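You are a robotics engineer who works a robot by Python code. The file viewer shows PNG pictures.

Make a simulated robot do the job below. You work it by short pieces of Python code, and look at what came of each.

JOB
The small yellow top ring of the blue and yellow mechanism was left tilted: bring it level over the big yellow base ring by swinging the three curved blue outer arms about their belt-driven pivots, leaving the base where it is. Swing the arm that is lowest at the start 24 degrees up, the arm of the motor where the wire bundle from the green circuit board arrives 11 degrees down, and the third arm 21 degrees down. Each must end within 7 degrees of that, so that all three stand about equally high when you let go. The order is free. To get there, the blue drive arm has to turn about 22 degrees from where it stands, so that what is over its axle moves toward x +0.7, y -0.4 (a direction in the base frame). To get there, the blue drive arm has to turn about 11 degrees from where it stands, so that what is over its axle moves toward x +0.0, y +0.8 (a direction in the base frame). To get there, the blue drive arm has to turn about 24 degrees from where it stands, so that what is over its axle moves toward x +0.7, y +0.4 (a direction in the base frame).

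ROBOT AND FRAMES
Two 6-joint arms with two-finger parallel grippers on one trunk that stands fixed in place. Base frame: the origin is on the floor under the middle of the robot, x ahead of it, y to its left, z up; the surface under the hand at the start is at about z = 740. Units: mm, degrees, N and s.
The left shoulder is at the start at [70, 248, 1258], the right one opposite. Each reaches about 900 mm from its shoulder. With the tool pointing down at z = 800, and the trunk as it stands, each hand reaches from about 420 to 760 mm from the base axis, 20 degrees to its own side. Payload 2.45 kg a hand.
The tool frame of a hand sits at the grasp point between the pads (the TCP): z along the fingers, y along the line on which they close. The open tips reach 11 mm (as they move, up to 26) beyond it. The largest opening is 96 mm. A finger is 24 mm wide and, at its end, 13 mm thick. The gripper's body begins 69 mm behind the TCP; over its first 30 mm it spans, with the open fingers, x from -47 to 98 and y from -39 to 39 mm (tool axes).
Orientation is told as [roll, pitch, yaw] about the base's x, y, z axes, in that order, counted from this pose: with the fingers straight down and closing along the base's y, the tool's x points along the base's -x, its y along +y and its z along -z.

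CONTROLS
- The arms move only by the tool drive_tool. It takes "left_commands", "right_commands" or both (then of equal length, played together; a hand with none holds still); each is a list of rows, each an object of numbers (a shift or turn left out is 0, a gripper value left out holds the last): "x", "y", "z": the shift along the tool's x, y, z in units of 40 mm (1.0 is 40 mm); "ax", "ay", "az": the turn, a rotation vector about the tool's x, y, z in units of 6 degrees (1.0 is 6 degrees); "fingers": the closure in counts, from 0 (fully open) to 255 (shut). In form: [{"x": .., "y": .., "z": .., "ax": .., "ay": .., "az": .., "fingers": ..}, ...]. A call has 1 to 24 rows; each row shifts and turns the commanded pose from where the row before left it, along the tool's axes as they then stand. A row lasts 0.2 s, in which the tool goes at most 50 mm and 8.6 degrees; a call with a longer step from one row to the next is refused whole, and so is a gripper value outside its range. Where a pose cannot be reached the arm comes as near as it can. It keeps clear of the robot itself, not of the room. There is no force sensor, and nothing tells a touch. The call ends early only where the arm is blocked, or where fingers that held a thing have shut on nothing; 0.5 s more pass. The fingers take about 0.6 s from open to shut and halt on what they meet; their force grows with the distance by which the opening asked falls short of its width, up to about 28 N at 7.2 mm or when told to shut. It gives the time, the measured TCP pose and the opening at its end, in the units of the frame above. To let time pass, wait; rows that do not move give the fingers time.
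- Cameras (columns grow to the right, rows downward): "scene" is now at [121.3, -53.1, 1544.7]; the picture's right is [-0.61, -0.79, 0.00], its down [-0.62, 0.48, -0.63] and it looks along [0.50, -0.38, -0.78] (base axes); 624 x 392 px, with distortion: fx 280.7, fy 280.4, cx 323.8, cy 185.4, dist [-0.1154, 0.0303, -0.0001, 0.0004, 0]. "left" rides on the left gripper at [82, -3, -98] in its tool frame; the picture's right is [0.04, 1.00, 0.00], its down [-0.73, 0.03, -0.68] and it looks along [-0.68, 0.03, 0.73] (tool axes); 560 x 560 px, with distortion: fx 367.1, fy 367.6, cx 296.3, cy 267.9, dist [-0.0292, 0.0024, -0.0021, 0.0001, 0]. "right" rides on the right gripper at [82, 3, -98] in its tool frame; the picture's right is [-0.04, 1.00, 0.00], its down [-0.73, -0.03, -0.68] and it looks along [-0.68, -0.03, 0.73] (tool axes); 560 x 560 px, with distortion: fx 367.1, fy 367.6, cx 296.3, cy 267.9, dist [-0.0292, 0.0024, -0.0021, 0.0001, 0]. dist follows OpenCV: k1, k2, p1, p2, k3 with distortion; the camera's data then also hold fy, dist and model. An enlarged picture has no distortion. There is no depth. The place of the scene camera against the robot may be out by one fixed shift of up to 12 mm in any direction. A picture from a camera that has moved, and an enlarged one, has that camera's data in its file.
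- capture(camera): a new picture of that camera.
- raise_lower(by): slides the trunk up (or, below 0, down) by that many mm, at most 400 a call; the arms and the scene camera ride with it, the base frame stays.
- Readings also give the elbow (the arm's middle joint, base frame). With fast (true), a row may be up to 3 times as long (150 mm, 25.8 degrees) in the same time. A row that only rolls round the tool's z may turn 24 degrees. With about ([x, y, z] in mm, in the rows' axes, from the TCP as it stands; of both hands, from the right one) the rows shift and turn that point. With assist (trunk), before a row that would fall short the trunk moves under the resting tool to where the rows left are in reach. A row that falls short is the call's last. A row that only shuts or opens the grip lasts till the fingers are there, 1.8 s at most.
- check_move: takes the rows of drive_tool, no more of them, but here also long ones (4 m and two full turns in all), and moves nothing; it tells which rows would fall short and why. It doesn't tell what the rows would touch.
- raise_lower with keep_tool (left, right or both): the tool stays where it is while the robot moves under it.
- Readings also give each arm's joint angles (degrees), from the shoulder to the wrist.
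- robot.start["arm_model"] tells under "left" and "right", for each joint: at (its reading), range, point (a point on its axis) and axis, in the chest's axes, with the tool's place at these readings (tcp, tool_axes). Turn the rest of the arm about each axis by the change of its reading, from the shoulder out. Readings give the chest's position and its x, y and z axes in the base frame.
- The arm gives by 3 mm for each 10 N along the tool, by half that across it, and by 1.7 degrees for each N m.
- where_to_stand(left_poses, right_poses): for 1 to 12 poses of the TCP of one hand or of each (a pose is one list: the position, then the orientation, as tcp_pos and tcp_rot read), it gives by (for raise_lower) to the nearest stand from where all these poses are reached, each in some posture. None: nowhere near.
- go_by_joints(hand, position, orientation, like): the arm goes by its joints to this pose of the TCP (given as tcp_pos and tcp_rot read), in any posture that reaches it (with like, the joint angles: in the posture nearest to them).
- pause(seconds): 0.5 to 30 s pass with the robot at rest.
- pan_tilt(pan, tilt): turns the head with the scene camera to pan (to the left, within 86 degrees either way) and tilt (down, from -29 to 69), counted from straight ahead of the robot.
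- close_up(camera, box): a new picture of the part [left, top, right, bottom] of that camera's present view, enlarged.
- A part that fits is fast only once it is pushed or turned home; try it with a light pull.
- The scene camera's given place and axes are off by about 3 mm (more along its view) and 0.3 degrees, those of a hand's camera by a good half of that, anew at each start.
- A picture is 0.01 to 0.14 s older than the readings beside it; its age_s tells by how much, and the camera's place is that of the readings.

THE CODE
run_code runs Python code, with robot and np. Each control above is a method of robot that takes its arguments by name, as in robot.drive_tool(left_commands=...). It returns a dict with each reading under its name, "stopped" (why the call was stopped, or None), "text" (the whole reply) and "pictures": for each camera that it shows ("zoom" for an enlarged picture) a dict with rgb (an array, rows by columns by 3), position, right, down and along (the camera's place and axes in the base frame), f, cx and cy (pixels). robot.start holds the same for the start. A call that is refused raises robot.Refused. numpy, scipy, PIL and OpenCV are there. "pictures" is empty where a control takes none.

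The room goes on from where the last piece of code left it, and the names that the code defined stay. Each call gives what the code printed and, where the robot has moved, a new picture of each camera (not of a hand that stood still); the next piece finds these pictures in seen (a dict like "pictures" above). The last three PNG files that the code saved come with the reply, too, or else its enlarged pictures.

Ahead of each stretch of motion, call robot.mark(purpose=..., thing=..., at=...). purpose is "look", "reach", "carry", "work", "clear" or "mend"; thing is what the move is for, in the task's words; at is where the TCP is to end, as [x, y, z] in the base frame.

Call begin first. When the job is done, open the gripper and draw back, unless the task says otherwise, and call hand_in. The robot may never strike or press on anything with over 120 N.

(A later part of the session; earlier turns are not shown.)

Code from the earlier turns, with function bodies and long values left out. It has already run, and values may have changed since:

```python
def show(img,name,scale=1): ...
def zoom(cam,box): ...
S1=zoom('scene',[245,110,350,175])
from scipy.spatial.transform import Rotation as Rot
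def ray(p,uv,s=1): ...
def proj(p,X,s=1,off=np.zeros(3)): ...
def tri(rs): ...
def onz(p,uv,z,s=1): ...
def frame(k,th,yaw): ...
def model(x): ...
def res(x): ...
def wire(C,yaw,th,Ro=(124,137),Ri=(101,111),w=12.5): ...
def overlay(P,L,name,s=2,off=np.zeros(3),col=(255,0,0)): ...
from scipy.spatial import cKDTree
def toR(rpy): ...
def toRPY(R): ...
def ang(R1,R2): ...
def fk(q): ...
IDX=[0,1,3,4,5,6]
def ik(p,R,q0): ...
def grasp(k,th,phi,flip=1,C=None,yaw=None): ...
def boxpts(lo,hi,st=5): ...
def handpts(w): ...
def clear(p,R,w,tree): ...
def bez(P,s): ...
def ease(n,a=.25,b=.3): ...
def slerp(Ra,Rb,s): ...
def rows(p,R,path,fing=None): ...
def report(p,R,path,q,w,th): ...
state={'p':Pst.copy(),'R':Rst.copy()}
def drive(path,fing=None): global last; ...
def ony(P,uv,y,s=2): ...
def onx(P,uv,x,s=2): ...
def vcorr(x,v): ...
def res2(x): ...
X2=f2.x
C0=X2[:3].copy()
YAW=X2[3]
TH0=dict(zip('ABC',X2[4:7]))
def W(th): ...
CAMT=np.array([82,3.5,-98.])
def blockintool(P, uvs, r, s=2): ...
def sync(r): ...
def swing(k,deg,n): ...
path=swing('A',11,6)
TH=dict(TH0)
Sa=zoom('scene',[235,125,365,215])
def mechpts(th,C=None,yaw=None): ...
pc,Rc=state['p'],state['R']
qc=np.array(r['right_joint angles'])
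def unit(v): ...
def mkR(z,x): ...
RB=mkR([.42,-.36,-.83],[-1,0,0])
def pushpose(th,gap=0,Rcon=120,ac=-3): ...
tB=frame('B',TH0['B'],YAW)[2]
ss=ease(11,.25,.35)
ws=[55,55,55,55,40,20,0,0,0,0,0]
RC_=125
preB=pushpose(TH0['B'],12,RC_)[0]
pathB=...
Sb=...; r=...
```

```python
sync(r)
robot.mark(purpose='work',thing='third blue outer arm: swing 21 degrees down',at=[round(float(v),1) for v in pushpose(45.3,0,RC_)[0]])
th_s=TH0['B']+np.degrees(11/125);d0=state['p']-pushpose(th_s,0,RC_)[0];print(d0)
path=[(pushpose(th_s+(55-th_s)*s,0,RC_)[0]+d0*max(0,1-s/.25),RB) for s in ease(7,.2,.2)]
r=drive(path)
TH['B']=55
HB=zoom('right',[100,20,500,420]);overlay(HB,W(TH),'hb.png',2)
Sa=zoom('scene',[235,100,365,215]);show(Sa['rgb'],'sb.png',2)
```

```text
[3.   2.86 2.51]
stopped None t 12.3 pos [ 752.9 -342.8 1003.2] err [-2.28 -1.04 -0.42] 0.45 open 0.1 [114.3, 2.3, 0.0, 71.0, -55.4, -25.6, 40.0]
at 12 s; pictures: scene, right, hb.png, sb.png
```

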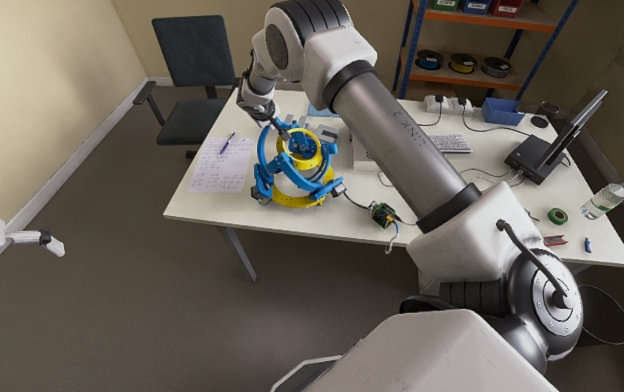

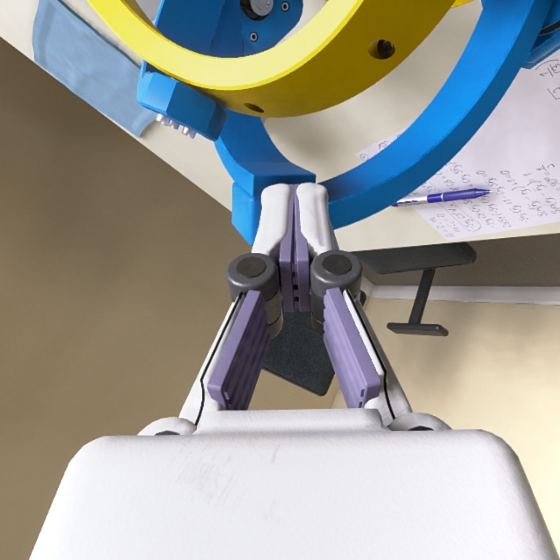

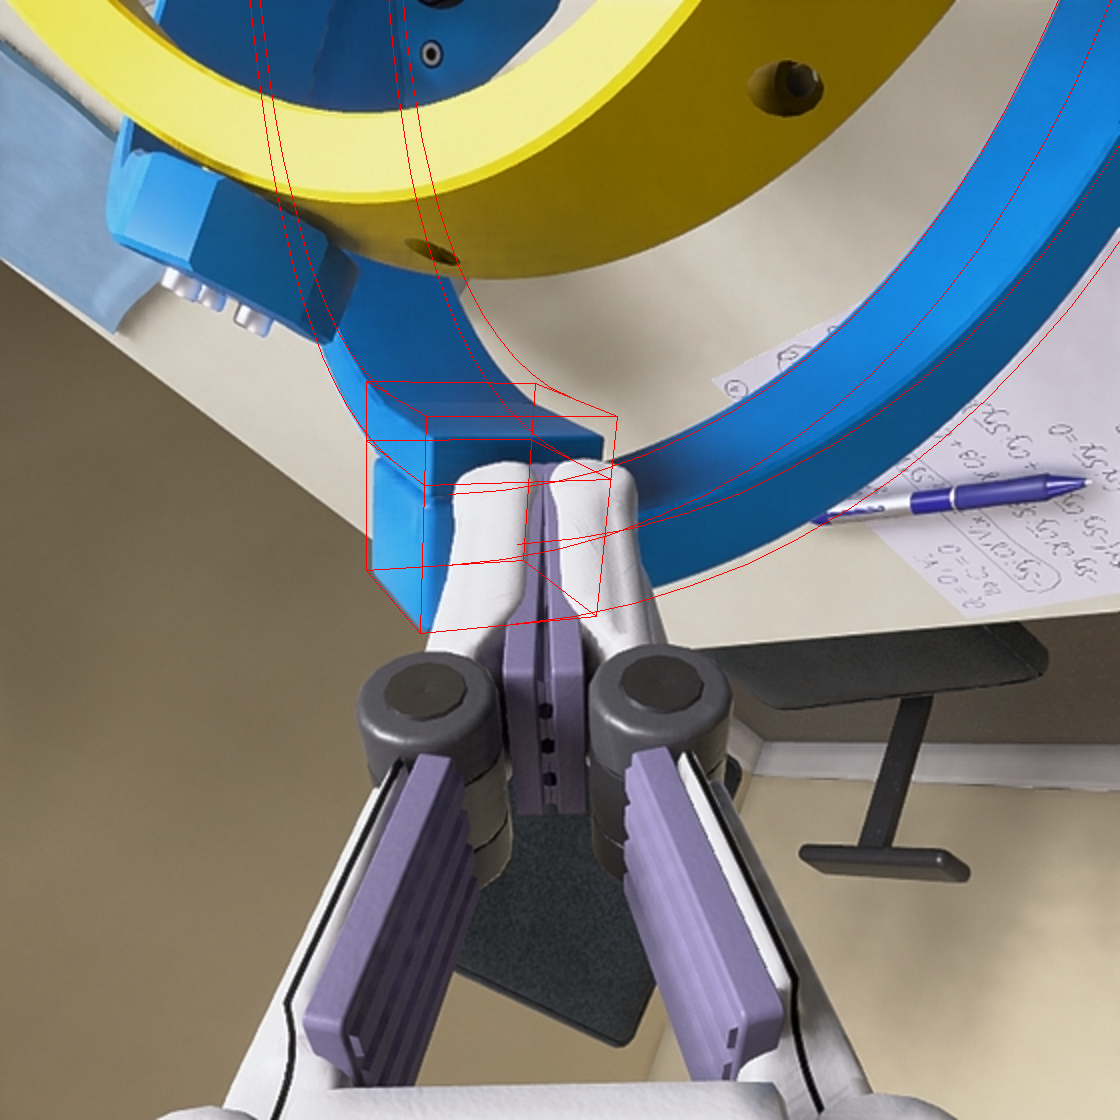

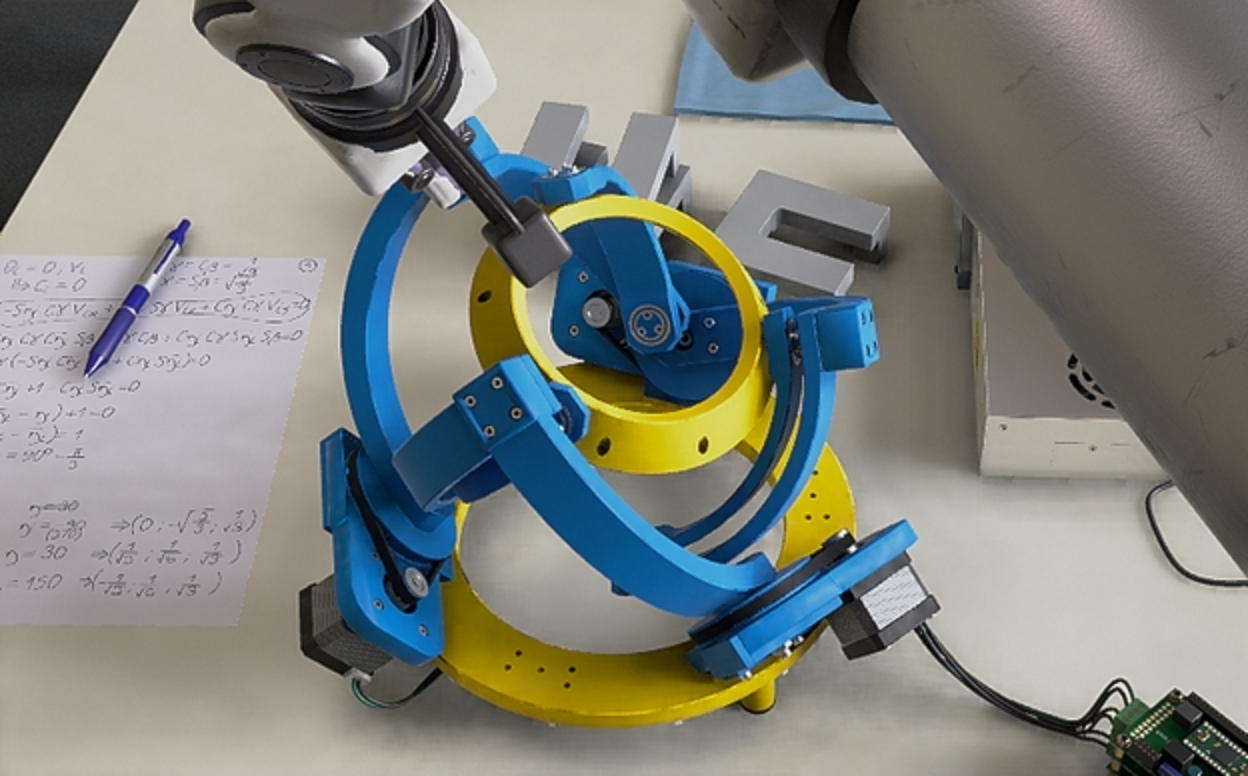

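```python
from scipy.optimize import minimize_scalar
def sray(P,uv,s):
    Q=dict(P);Q.update({k:S1[k] for k in ('position','right','down','along')})   # the head has not moved
    o,d=ray(Q,uv,s);return o+X2[14:17],Rot.from_rotvec(np.radians(X2[17:20])).apply(d)
def meas(P,k,pts,s=2,ref=None):
    Q=Rot.identity()
    if ref is not None:
        o,d=sray(P,ref,s);Q=Rot.from_rotvec(np.cross(d,unit(model(X2)['h3']-o)))
    def cost(th):
        x=X2.copy();x[4+'ABC'.index(k)]=th;M=model(x);c=0
        for n,uv in pts.items():
            o,d=sray(P,uv,s);c+=np.sum(np.cross(M[n]-o,Q.apply(d))**2)
        return c/len(pts)
    m=minimize_scalar(cost,bounds=(10,75),method='bounded');return round(m.x,1),round(m.fun**.5,2),round(Q.magnitude()*950,2)
print('B before',meas(Sb,'B',{'elB':(628,298)},ref=(541,669)))
mB=meas(Sa,'B',{'elB':(650,325)},ref=(541,669));print('B now',mB)
print('A',meas(Sa,'A',{'A1':(497,382),'A2':(470,401),'A3':(516,412),'A4':(490,431)},ref=(541,669)))
if 52<mB[0]<58:
    end=55-(mB[0]-45.3)
    path=[(pushpose(55+(end-55)*s,0,RC_+2*s)[0],RB) for s in ease(5,.25,.35)]
    r=drive(path);TH['B']=45.3
    HB=zoom('right',[100,20,500,420]);overlay(HB,W(TH),'hb.png',2)
    Sa=zoom('scene',[235,100,365,215]);show(Sa['rgb'],'sb.png',2)
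```

```text
B before (np.float64(65.9), np.float64(0.92), 1.24)
B now (np.float64(53.4), np.float64(0.19), 1.24)
A (np.float64(44.9), np.float64(0.48), 1.24)
stopped None t 13.7 pos [ 767.1 -354.8  998.7] err [-0.9  -1.46  1.34] 0.45 open 0.1 [111.9, 3.5, 0.0, 66.4, -52.3, -26.4, 35.2]
at 14 s; pictures: scene, right, hb.png, sb.png
```

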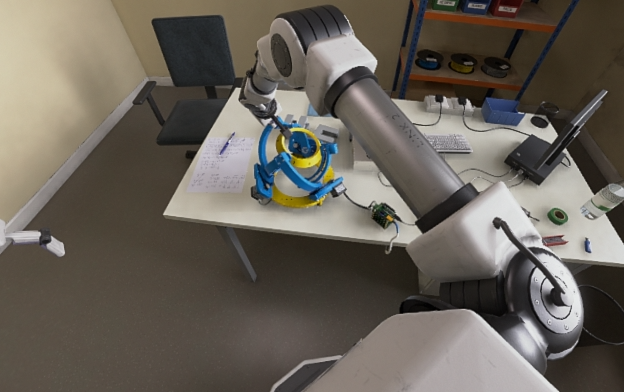

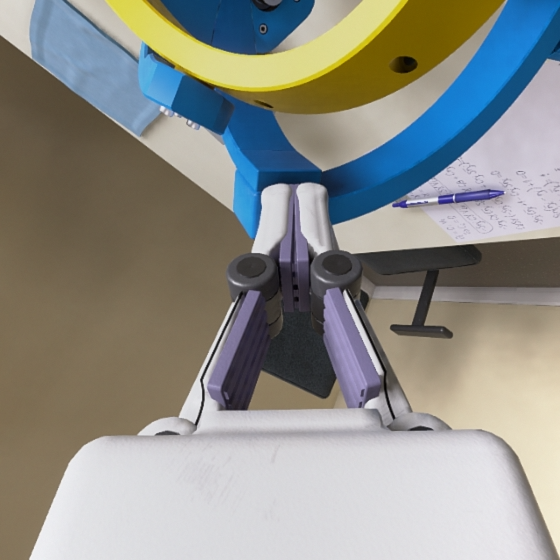

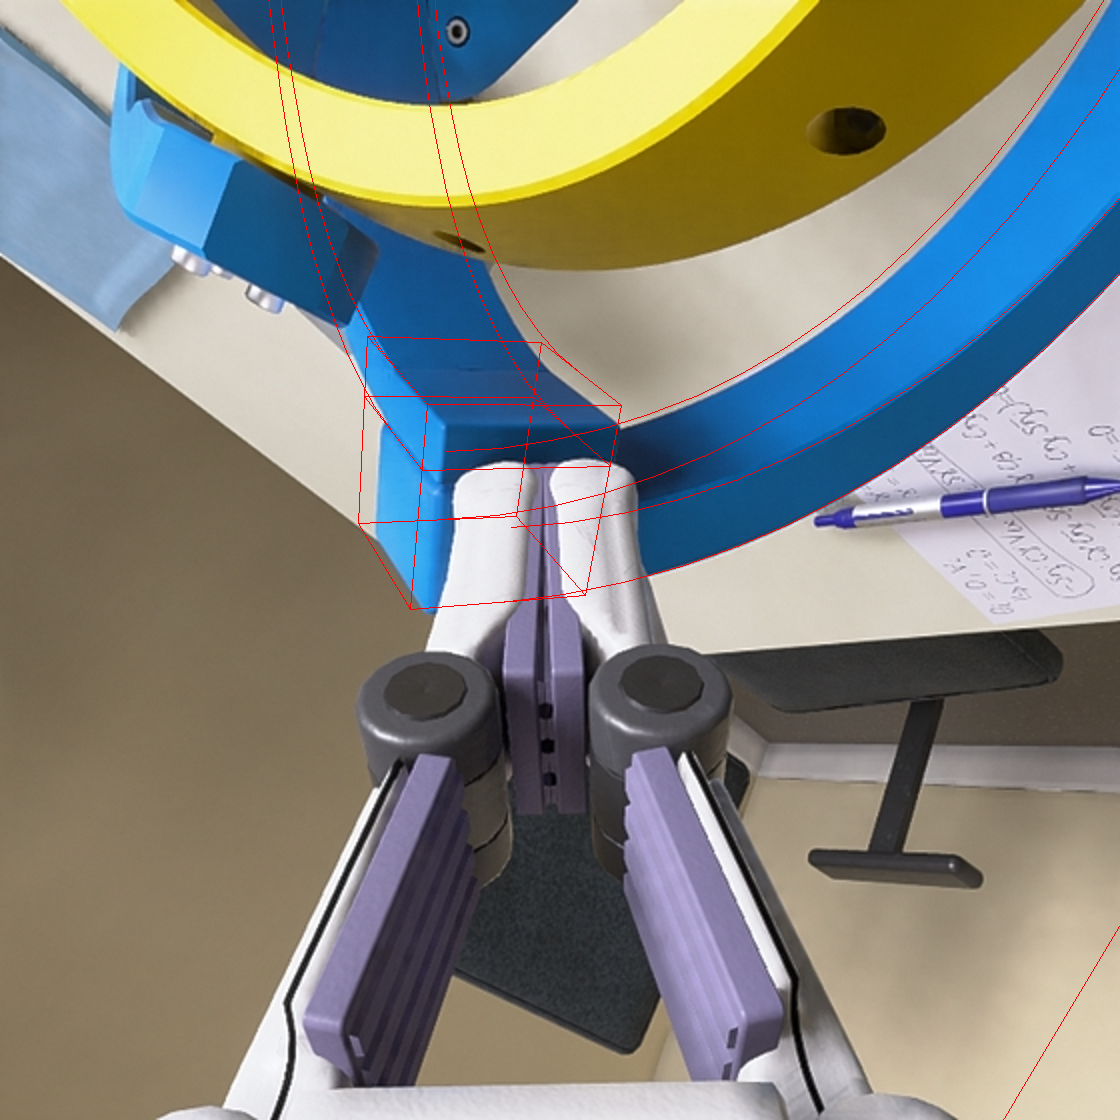

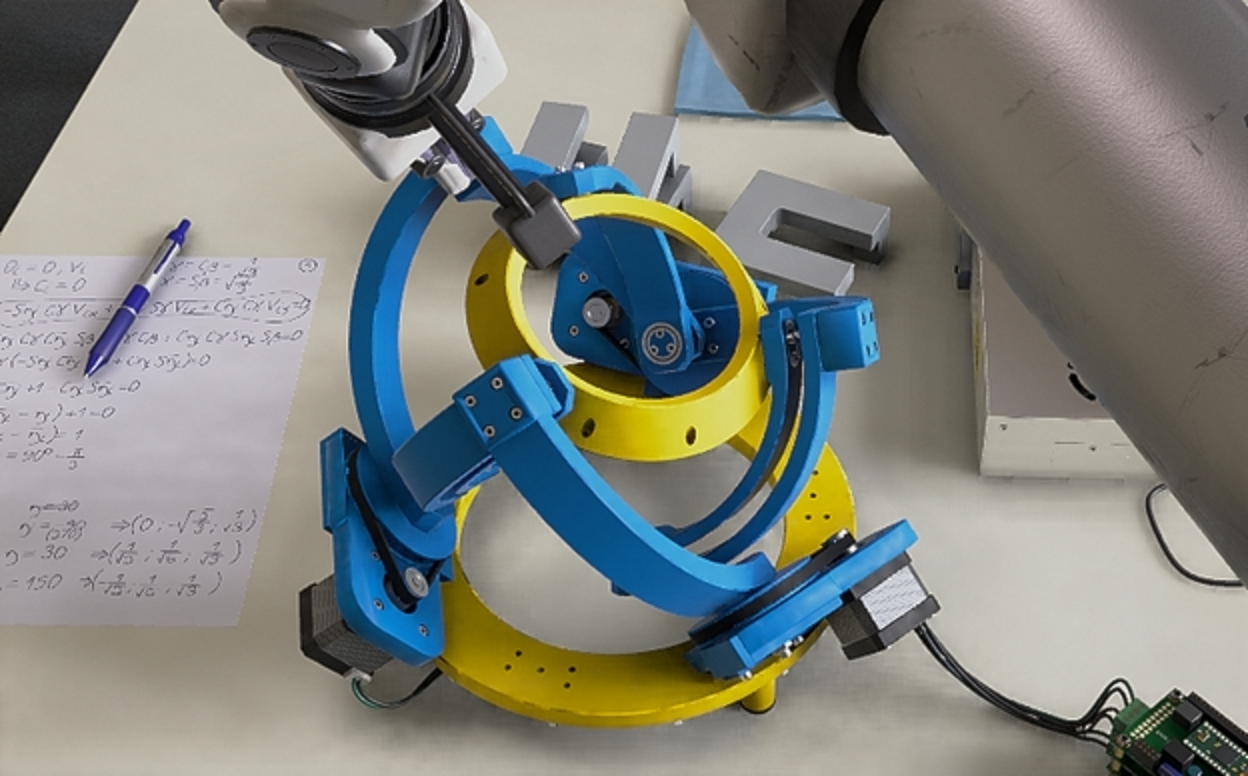

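```python
print('B now',meas(Sa,'B',{'elB':(663,343)},ref=(541,669)))
sync(r);pc,Rc=state['p'],state['R'];qc=np.array(r['right_joint angles'])
PHC=12
pC,RCg=grasp('C',TH0['C'],PHC,-1);preC=pC-45*RCg[:,2]
qC,e=ik(preC,RCg,[97,46,0,69,79,-71,-26]);print(qC,e,ang(Rc,RCg))
qc2,_=ik(pc,Rc,qc)
tB=frame('B',45,YAW)[2]
n=22
ss=ease(n,.15,.2)
ctrl=[pc,pc-60*tB+[0,0,55],np.array([610,-440,1090.]),preC-50*RCg[:,2]+[0,0,10],preC]
def g(s): return np.clip((s-.03)/.97,0,1)
for name,fR in (('slerp',lambda s:slerp(Rc,RCg,g(s))),('joint',lambda s:fk(qc2+(qC-qc2)*g(s))[1])):
    pathC=[(bez(ctrl,s),Rot.from_matrix(fR(s)).as_matrix()) for s in ss];print(name)
    q=report(pc,Rc,pathC,qc,[0]*4+[55]*(n-4),TH)
q=report(preC,RCg,[grasp('C',t,PHC,-1) for t in (20.7,)],q,55,TH)
for t in (29,37,45): q=report(pC,RCg,[grasp('C',t,PHC,-1)],q,28,{'A':45,'B':45})
```

```text
B now (np.float64(45.5), np.float64(0.3), 1.24)
[116.25  60.68   0.    88.32  71.57 -46.56 -33.91] 5.372009058914675e-13 124.72004901969068
slerp
0 [ 766. -353. 1002.] 3mm 0.0deg [111.   3.  64. -50. -27.  33.] e=0 [ 4. 28.]
1 [ 763. -350. 1010.] 10mm 0.4deg [113.   3.  66. -50. -27.  34.] e=0 [13. 34.]
2 [ 756. -348. 1023.] 15mm 5.4deg [115.   4.  68. -43. -26.  31.] e=0 [22. 47.]
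3 [ 744. -349. 1036.] 18mm 7.1deg [119.   6.  72. -36. -25.  28.] e=0 [27. 65.]
4 [ 730. -354. 1047.] 18mm 7.1deg [122.   8.  76. -29. -23.  25.] e=0 [33. 83.]
5 [ 714. -362. 1054.] 20mm 7.1deg [125.  12.  80. -22. -21.  22.] e=0 [34. 99.]
6 [ 696. -374. 1058.] 21mm 7.1deg [127.  16.  83. -16. -20.  18.] e=0 [ 36. 114.]
7 [ 678. -387. 1060.] 23mm 7.1deg [129.  20.  87.  -9. -18.  14.] e=0 [ 38. 124.]
8 [ 659. -402. 1058.] 24mm 7.1deg [131.  26.  90.  -4. -17.   9.] e=0 [ 42. 131.]
9 [ 640. -418. 1055.] 25mm 7.1deg [133.  32.  92.   1. -17.   5.] e=0 [ 48. 137.]
10 [ 622. -434. 1049.] 25mm 7.1deg [134.  38.  94.   5. -17.   1.] e=0 [ 55. 137.]
11 [ 605. -449. 1041.] 24mm 7.1deg [135.  44.  95.   9. -17.  -3.] e=0 [ 47. 134.]
12 [ 590. -464. 1031.] 23mm 7.1deg [136.  50.  96.  13. -18.  -6.] e=0 [ 44. 134.]
13 [ 577. -478. 1020.] 22mm 7.1deg [136.  56.  96.  17. -20.  -9.] e=0 [ 45. 135.]
14 [ 566. -489. 1009.] 20mm 7.1deg [135.  61.  95.  23. -22. -13.] e=0 [ 50. 137.]
15 [ 558. -498.  997.] 17mm 7.1deg [134.  64.  94.  31. -25. -18.] e=0 [ 53. 137.]
16 [ 553. -504.  985.] 14mm 7.1deg [130.  65.  92.  41. -29. -24.] e=0 [ 50. 137.]
17 [ 551. -507.  975.] 11mm 7.1deg [126.  65.  91.  52. -35. -29.] e=0 [ 46. 135.]
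18 [ 553. -507.  967.] 8mm 5.6deg [122.  64.  90.  61. -40. -32.] e=0 [ 42. 131.]
19 [ 556. -506.  962.] 6mm 4.0deg [119.  62.  89.  67. -43. -33.] e=0 [ 38. 127.]
20 [ 558. -504.  960.] 4mm 2.4deg [117.  61.  88.  70. -46. -34.] e=0 [ 36. 123.]
21 [ 559. -504.  959.] 1mm 0.8deg [116.  61.  88.  72. -47. -34.] e=0 [ 35. 122.]
joint
0 [ 766. -353. 1002.] 3mm 0.0deg [111.   3.  64. -50. -27.  33.] e=0 [ 4. 28.]
1 [ 763. -350. 1010.] 10mm 0.4deg [113.   3.  66. -49. -28.  33.] e=0 [13. 35.]
2 [ 756. -348. 1023.] 15mm 5.5deg [114.   3.  65. -40. -32.  28.] e=0 [21. 52.]
3 [ 744. -349. 1036.] 18mm 7.3deg [116.   4.  64. -31. -36.  23.] e=0 [26. 76.]
4 [ 730. -354. 1047.] 18mm 7.3deg [118.   6.  64. -24. -40.  20.] e=0 [35. 97.]
5 [ 714. -362. 1054.] 20mm 7.3deg [119.   9.  66. -18. -43.  19.] e=0 [ 38. 116.]
6 [ 696. -374. 1058.] 21mm 7.3deg [121.  12.  67. -13. -46.  17.] e=0 [ 41. 129.]
7 [ 678. -387. 1060.] 23mm 7.4deg [123.  16.  69.  -9. -47.  16.] e=0 [ 45. 133.]
8 [ 659. -402. 1058.] 24mm 7.4deg [124.  20.  71.  -5. -48.  15.] e=0 [ 46. 134.]
9 [ 640. -418. 1055.] 25mm 7.4deg [126.  25.  74.  -2. -48.  13.] e=0 [ 46. 135.]
10 [ 622. -434. 1049.] 25mm 7.5deg [127.  31.  76.   1. -48.  12.] e=0 [ 48. 136.]
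11 [ 605. -449. 1041.] 24mm 7.5deg [127.  36.  77.   5. -48.  10.] e=0 [ 51. 139.]
12 [ 590. -464. 1031.] 23mm 7.6deg [128.  42.  79.   8. -47.   7.] e=0 [ 48. 135.]
13 [ 577. -478. 1020.] 22mm 7.6deg [128.  47.  80.  12. -46.   5.] e=0 [ 49. 133.]
14 [ 566. -489. 1009.] 20mm 7.7deg [127.  52.  81.  18. -45.   1.] e=0 [ 52. 133.]
15 [ 558. -498.  997.] 17mm 7.7deg [126.  56.  82.  24. -44.  -3.] e=0 [ 47. 134.]
16 [ 553. -504.  985.] 14mm 7.8deg [125.  59.  83.  33. -44. -10.] e=0 [ 46. 135.]
17 [ 551. -507.  975.] 11mm 7.8deg [122.  61.  85.  45. -44. -17.] e=0 [ 44. 134.]
18 [ 553. -507.  967.] 8mm 6.2deg [120.  62.  86.  56. -44. -24.] e=0 [ 41. 130.]
19 [ 556. -506.  962.] 6mm 4.5deg [118.  61.  87.  64. -45. -30.] e=0 [ 38. 126.]
20 [ 558. -504.  960.] 4mm 2.7deg [117.  61.  88.  70. -46. -33.] e=0 [ 35. 123.]
21 [ 559. -504.  959.] 1mm 0.9deg [116.  61.  88.  72. -47. -34.] e=0 [ 35. 122.]
0 [ 593. -480.  941.] 45mm 0.0deg [108.  51.  84.  83. -52. -36.] e=0 [13. 77.]
0 [ 606. -485.  956.] 21mm 8.3deg [112.  50.  80.  69. -47. -23.] e=0 [ 19. 103.]
0 [ 621. -487.  970.] 41mm 16.3deg [113.  47.  75.  55. -46.  -8.] e=0 [ 19. 111.]
0 [ 636. -487.  982.] 60mm 24.3deg [113.  43.  68.  43. -50.   5.] e=0 [ 19. 111.]
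at 14 s; pictures: none, as the robot has not moved
```

```python
fing=[255,255,255,255,220,180,140]+[110]*(n-7)
ck=robot.check_move(right_commands=rows(pc,Rc,pathC+[(pC,RCg),grasp('C',45,PHC,-1)]))['text'];print(ck)
if ck.startswith('every row'):
    robot.mark(purpose='reach',thing='blue outer arm that is lowest at the start',at=[round(float(v),1) for v in pC])
    r=drive(pathC,fing)
    HC=zoom('right',[130,60,450,380]);overlay(HC,W(TH),'hc.png',2)
    Sa=zoom('scene',[235,100,365,215]);show(Sa['rgb'],'sb.png',2)
```

```text
every row is in reach
stopped None t 18.7 pos [ 558.5 -503.6  955.8] err [-0.54  0.08 -3.12] 0.46 open 54.5 [116.8, 61.5, 0.0, 88.8, 70.4, -46.3, -33.9]
at 19 s; pictures: scene, right, hc.png, sb.png
```

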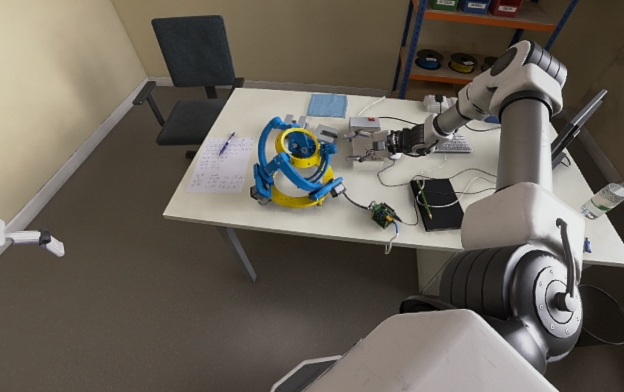

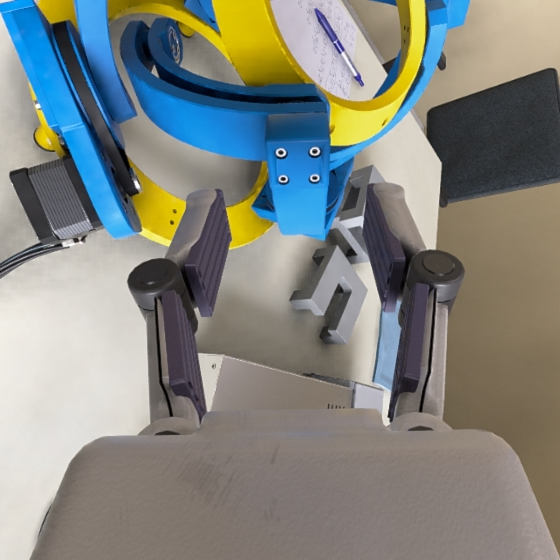

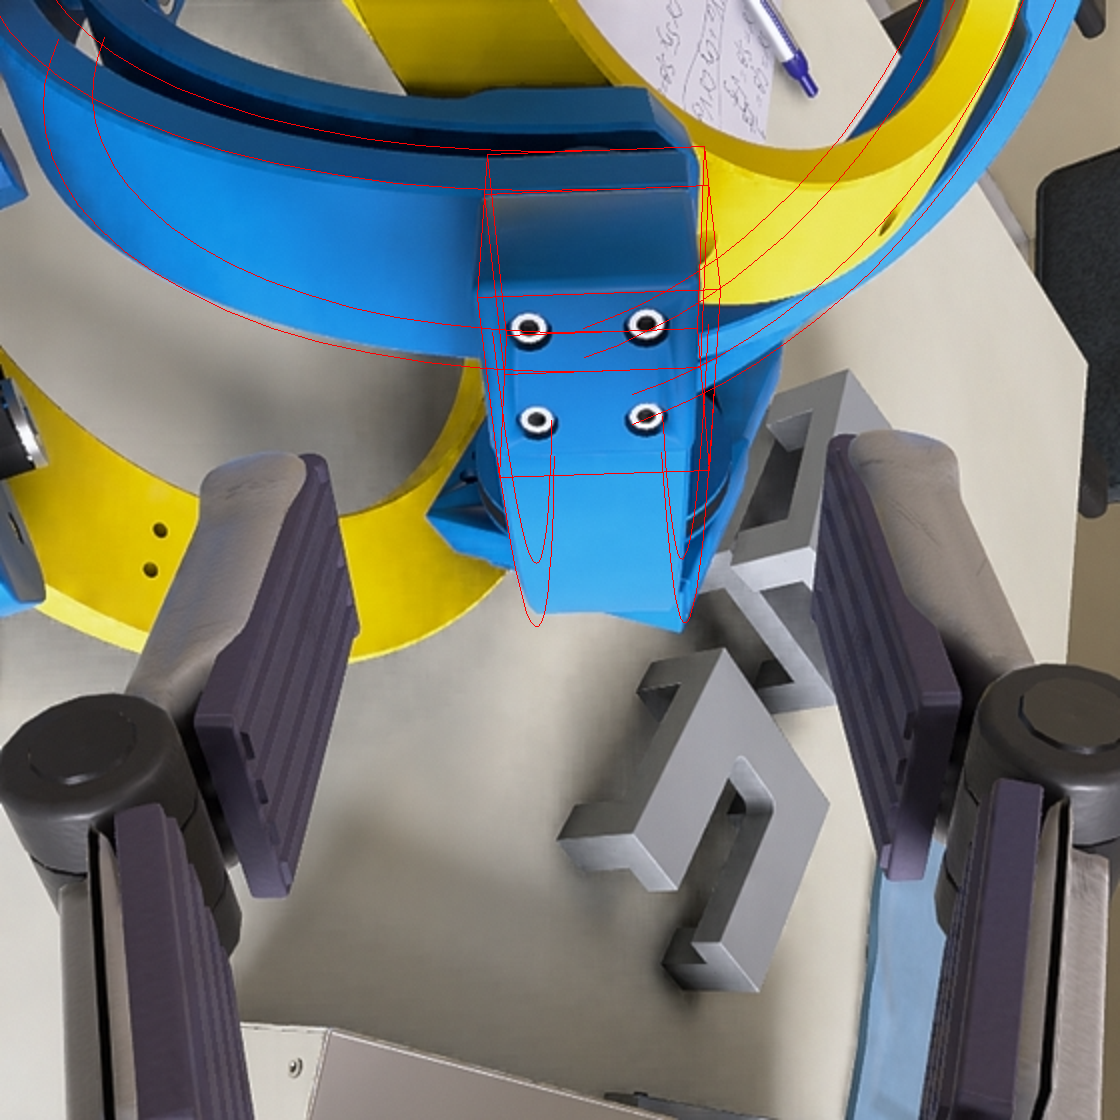

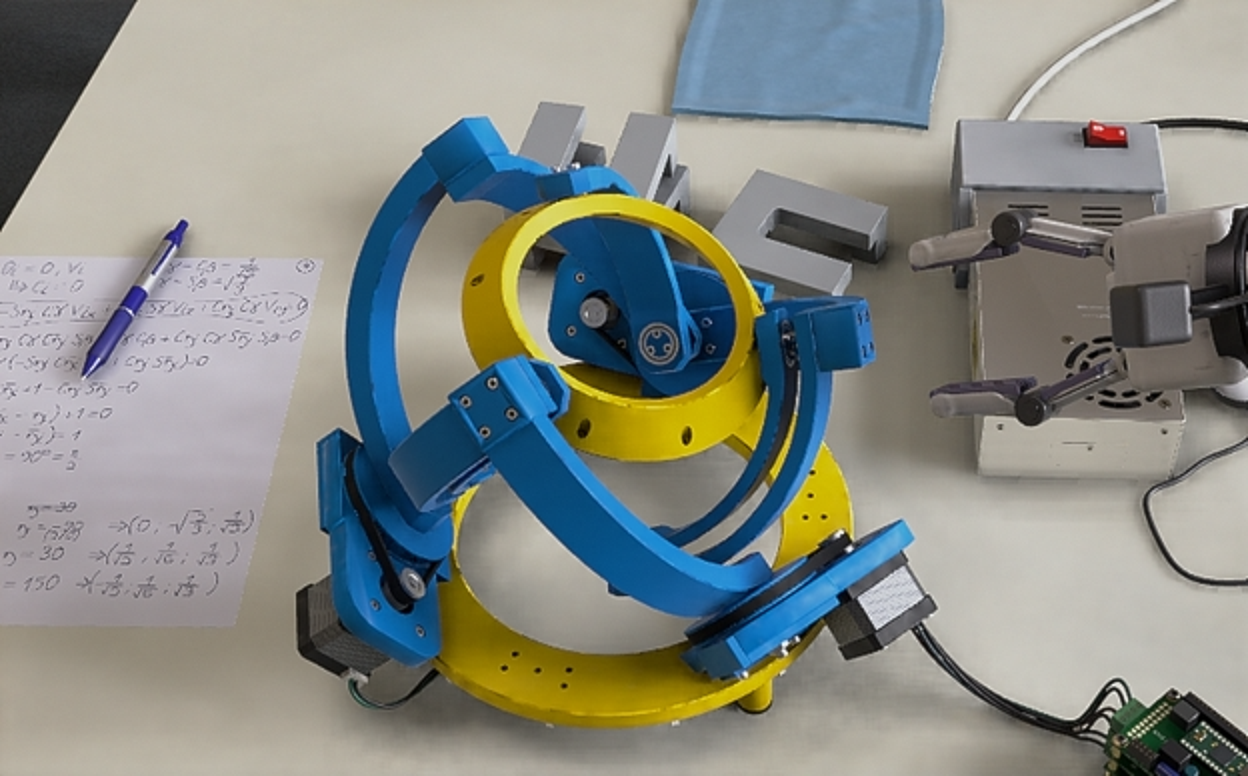

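```python
sync(r);pm,Rm=state['p'],state['R']
ds=blockintool(HC,[(646,416),(537,420),(646,324),(528,328)],r)
a,rr,t=frame('C',TH0['C'],YAW);at,rt,tt=Rm.T@a,Rm.T@rr,Rm.T@t
c,e=tri([(CAMT-7.5*(sa*at+st*tt),d) for (sa,st),d in zip(((1,-1),(1,1),(-1,-1),(-1,1)),ds)])
ex=Rm.T@(C0+132.5*rr-pm);print('screw centre in tool',c,np.round(e,2),'expected',ex)
corr=(c-ex)*[.5,1,.5]
if np.linalg.norm(corr)<5:
    pG=pC+Rm@corr
    path=[(bez([pm,pG-22*RCg[:,2],pG],s),slerp(Rm,RCg,s)) for s in ease(5,.3,.5)]
    r=drive(path+[(pG,RCg)],[None]*5+[255])
    HC=zoom('right',[130,60,450,380]);overlay(HC,W(TH),'hc.png',2)
    Sb=zoom('scene',[235,100,365,215]);show(Sb['rgb'],'sb.png',2)
```

```text
screw centre in tool [ 2.23  1.46 56.56] [0.01 0.09 0.03 0.05] expected [-0.26  3.03 55.55]
stopped None t 21.5 pos [ 592.1 -479.9  941.8] err [ 0.07 -1.3   1.76] 0.33 open 28.2 [109.9, 52.2, 0.0, 86.4, 83.1, -51.1, -38.1]
at 21 s; pictures: scene, right, hc.png, sb.png
```

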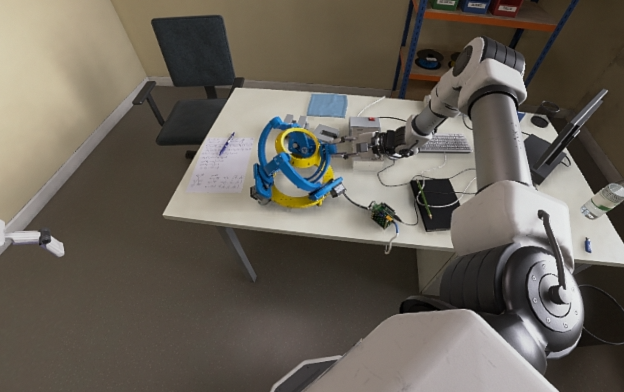

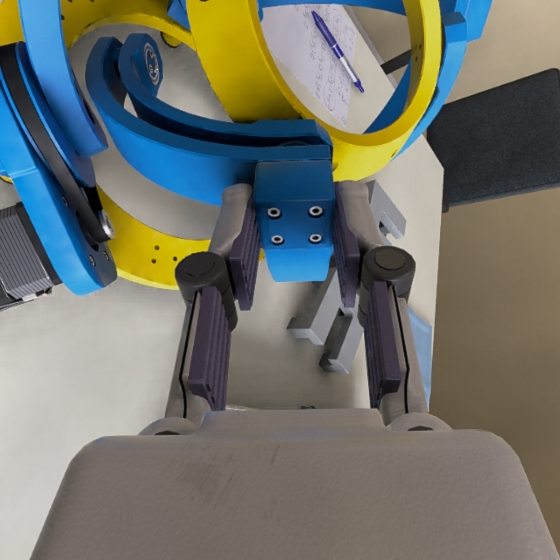

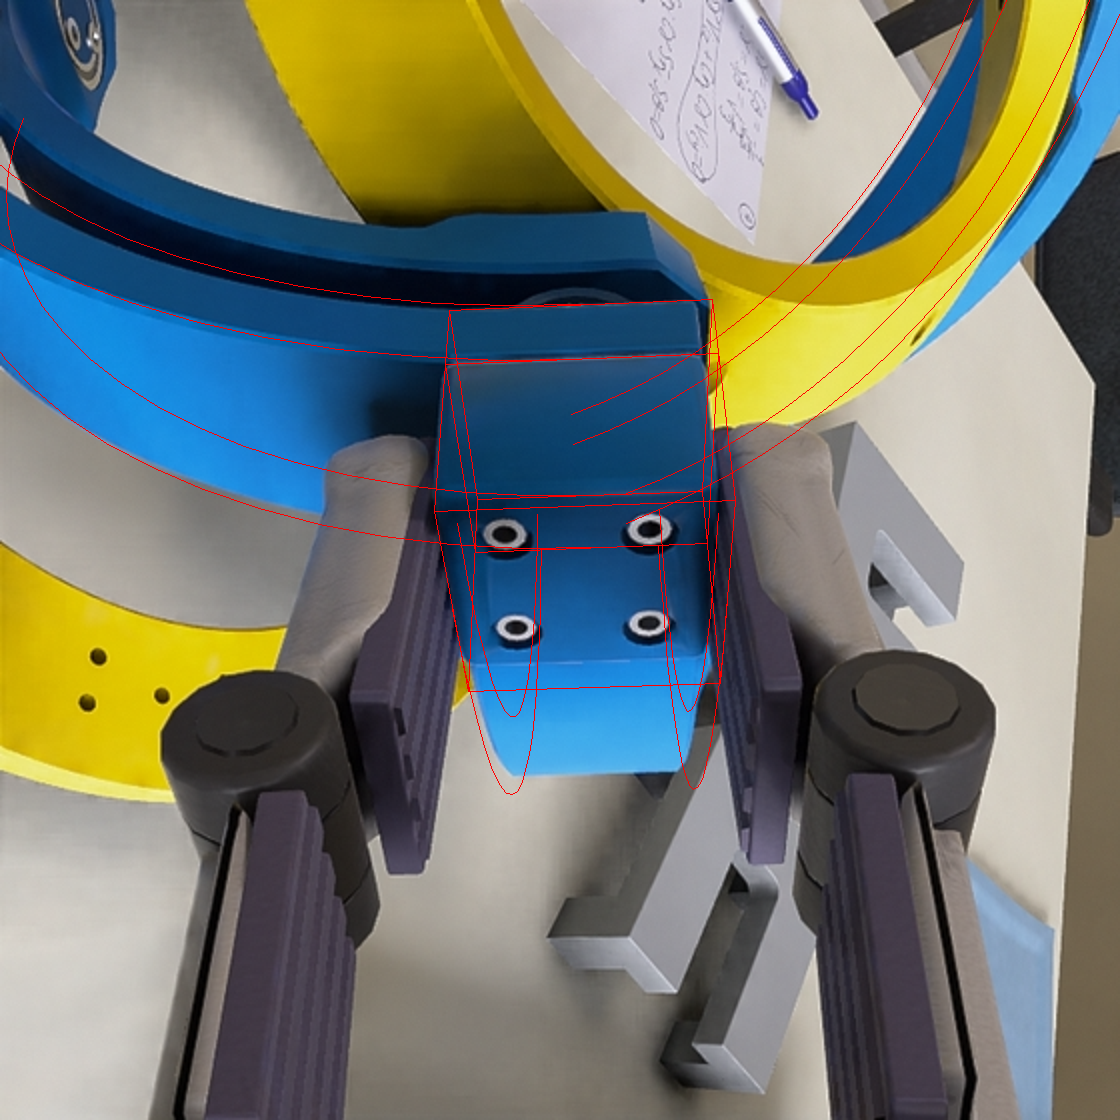

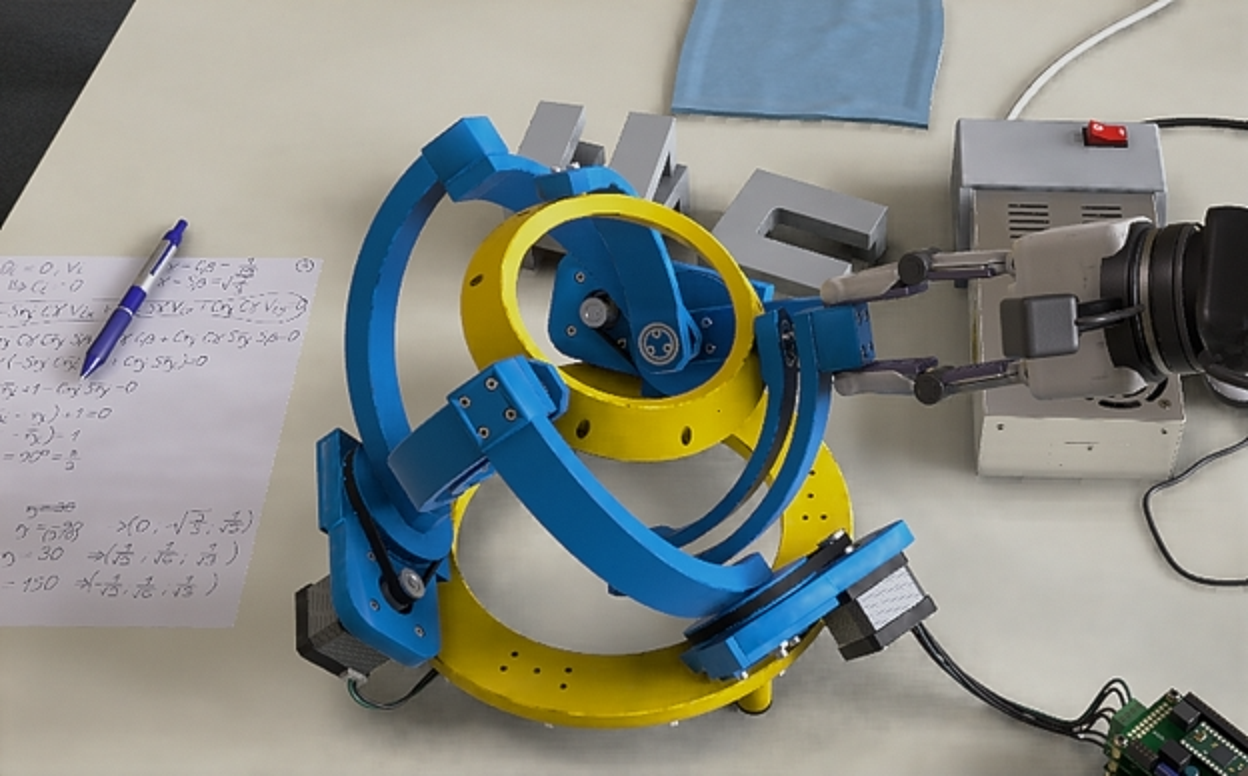

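```python
sync(r)
path=swing('C',-24.2,11)
robot.mark(purpose='work',thing='blue outer arm that is lowest at the start: swing 24 degrees up',at=[round(float(v),1) for v in path[-1][0]])
r=drive(path);TH['C']=TH0['C']+24.2
Sa=zoom('scene',[235,100,365,215]);show(Sa['rgb'],'sb.png',2)
```

```text
stopped None t 24.1 pos [ 633.7 -486.6  982.9] err [-1.79  0.22 -0.32] 1.04 open 28.7 [114.9, 43.7, 0.0, 70.2, 41.0, -48.2, 5.4]
at 24 s; pictures: scene, right, sb.png
```

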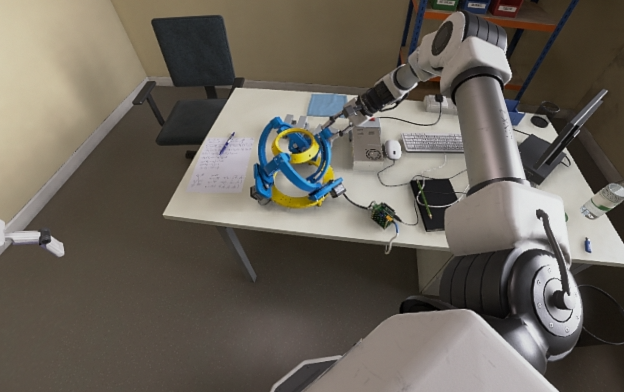

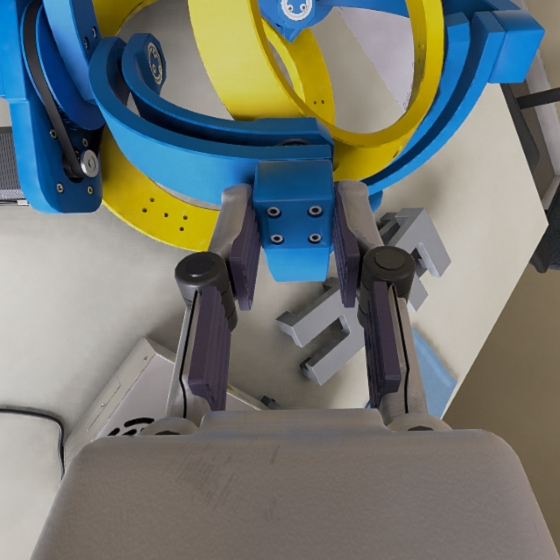

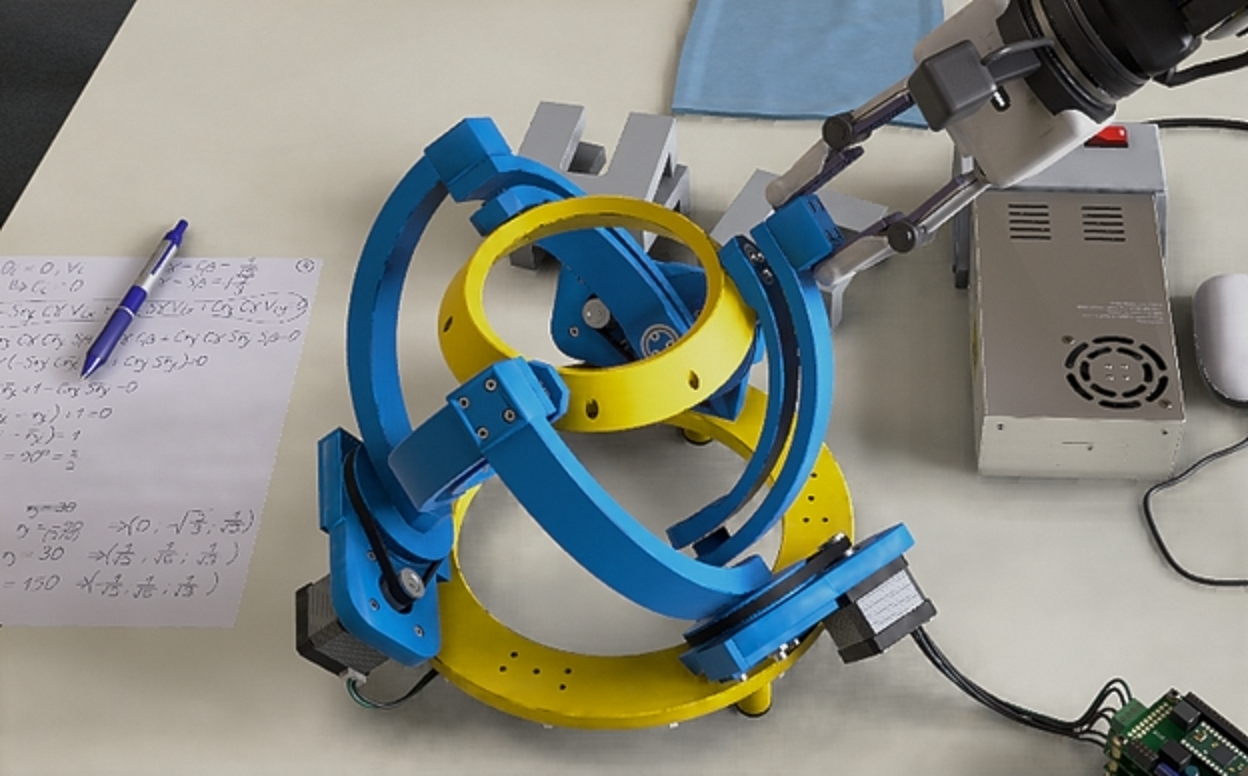

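```python
ref=(536,671)
print('A',meas(Sa,'A',{'A1':(491,384),'A2':(464,402),'A3':(510,414),'A4':(483,433)},ref=ref))
print('B',meas(Sa,'B',{'elB':(659,344)},ref=ref))
print('C',meas(Sa,'C',{'C1':(812,206),'C2':(819,202),'C3':(828,236),'C4':(835,232)},ref=ref))
def scor(P):
    Q=dict(P);Rr=Rot.from_rotvec(np.radians(X2[17:20]))
    Q.update({k:Rr.apply(S1[k]) for k in ('right','down','along')});Q['position']=S1['position']+X2[14:17];return Q
overlay(scor(Sa),wire(C0,YAW,dict(A=45,B=45,C=45),(120,131),(101,110.5),14),'sb.png',2)
```

```text
A (np.float64(44.7), np.float64(0.19), 1.54)
B (np.float64(45.6), np.float64(0.98), 1.54)
C (np.float64(44.8), np.float64(0.93), 1.54)
at 24 s; pictures: sb.png
```

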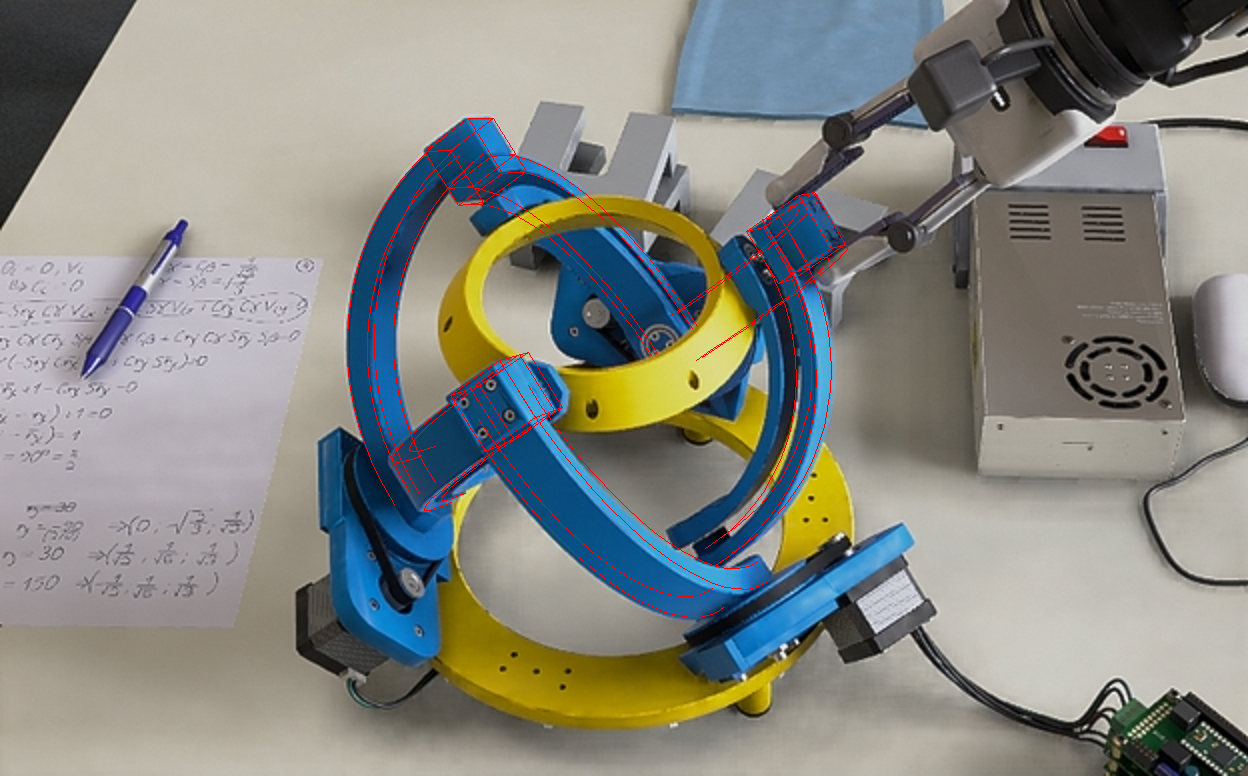

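```python
sync(r);pc,Rc=state['p'],state['R']
pe=pc-95*Rc[:,2]+[-45,0,15]
path=[(bez([pc,pc-70*Rc[:,2],pe],s),Rc) for s in ease(6,.35,.35)]
q=report(pc,Rc,path,np.array(r['right_joint angles']),96,TH)
ck=robot.check_move(right_commands=rows(pc,Rc,path))['text'];print(ck)
if ck.startswith('every row'):
    robot.mark(purpose='clear',thing='blue outer arm that was lowest at the start',at=[round(float(v),1) for v in pe])
    r=drive([(pc,Rc)]+path,[0]*7)
    Sa=zoom('scene',[235,100,365,215]);show(Sa['rgb'],'sa.png',2)
    overlay(scor(Sa),wire(C0,YAW,dict(A=45,B=45,C=45),(120,131),(101,110.5),14),'sb.png',2)
```

```text
0 [ 630. -491.  989.] 8mm 0.0deg [115.  44.  69.  40. -49.   6.] e=0 [33. 87.]
1 [ 617. -504. 1006.] 25mm 0.0deg [119.  47.  71.  35. -49.   9.] e=0 [ 44. 111.]
2 [ 596. -520. 1027.] 34mm 0.0deg [125.  52.  74.  26. -49.  13.] e=0 [ 69. 145.]
3 [ 572. -532. 1047.] 33mm 0.0deg [133.  58.  77.  15. -48.  19.] e=0 [ 97. 176.]
4 [ 553. -539. 1060.] 24mm 0.0deg [140.  63.  80.   4. -47.  26.] e=0 [117. 197.]
5 [ 546. -540. 1064.] 8mm 0.0deg [142.  65.  81.  -0. -47.  29.] e=0 [124. 204.]
every row is in reach
stopped None t 26.8 pos [ 548.  -540.4 1062.9] err [ 2.06 -0.06 -0.64] 0.85 open 95.7 [144.3, 66.1, 0.0, 82.9, -2.4, -46.3, 29.8]
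at 27 s; pictures: scene, right, sa.png, sb.png
```

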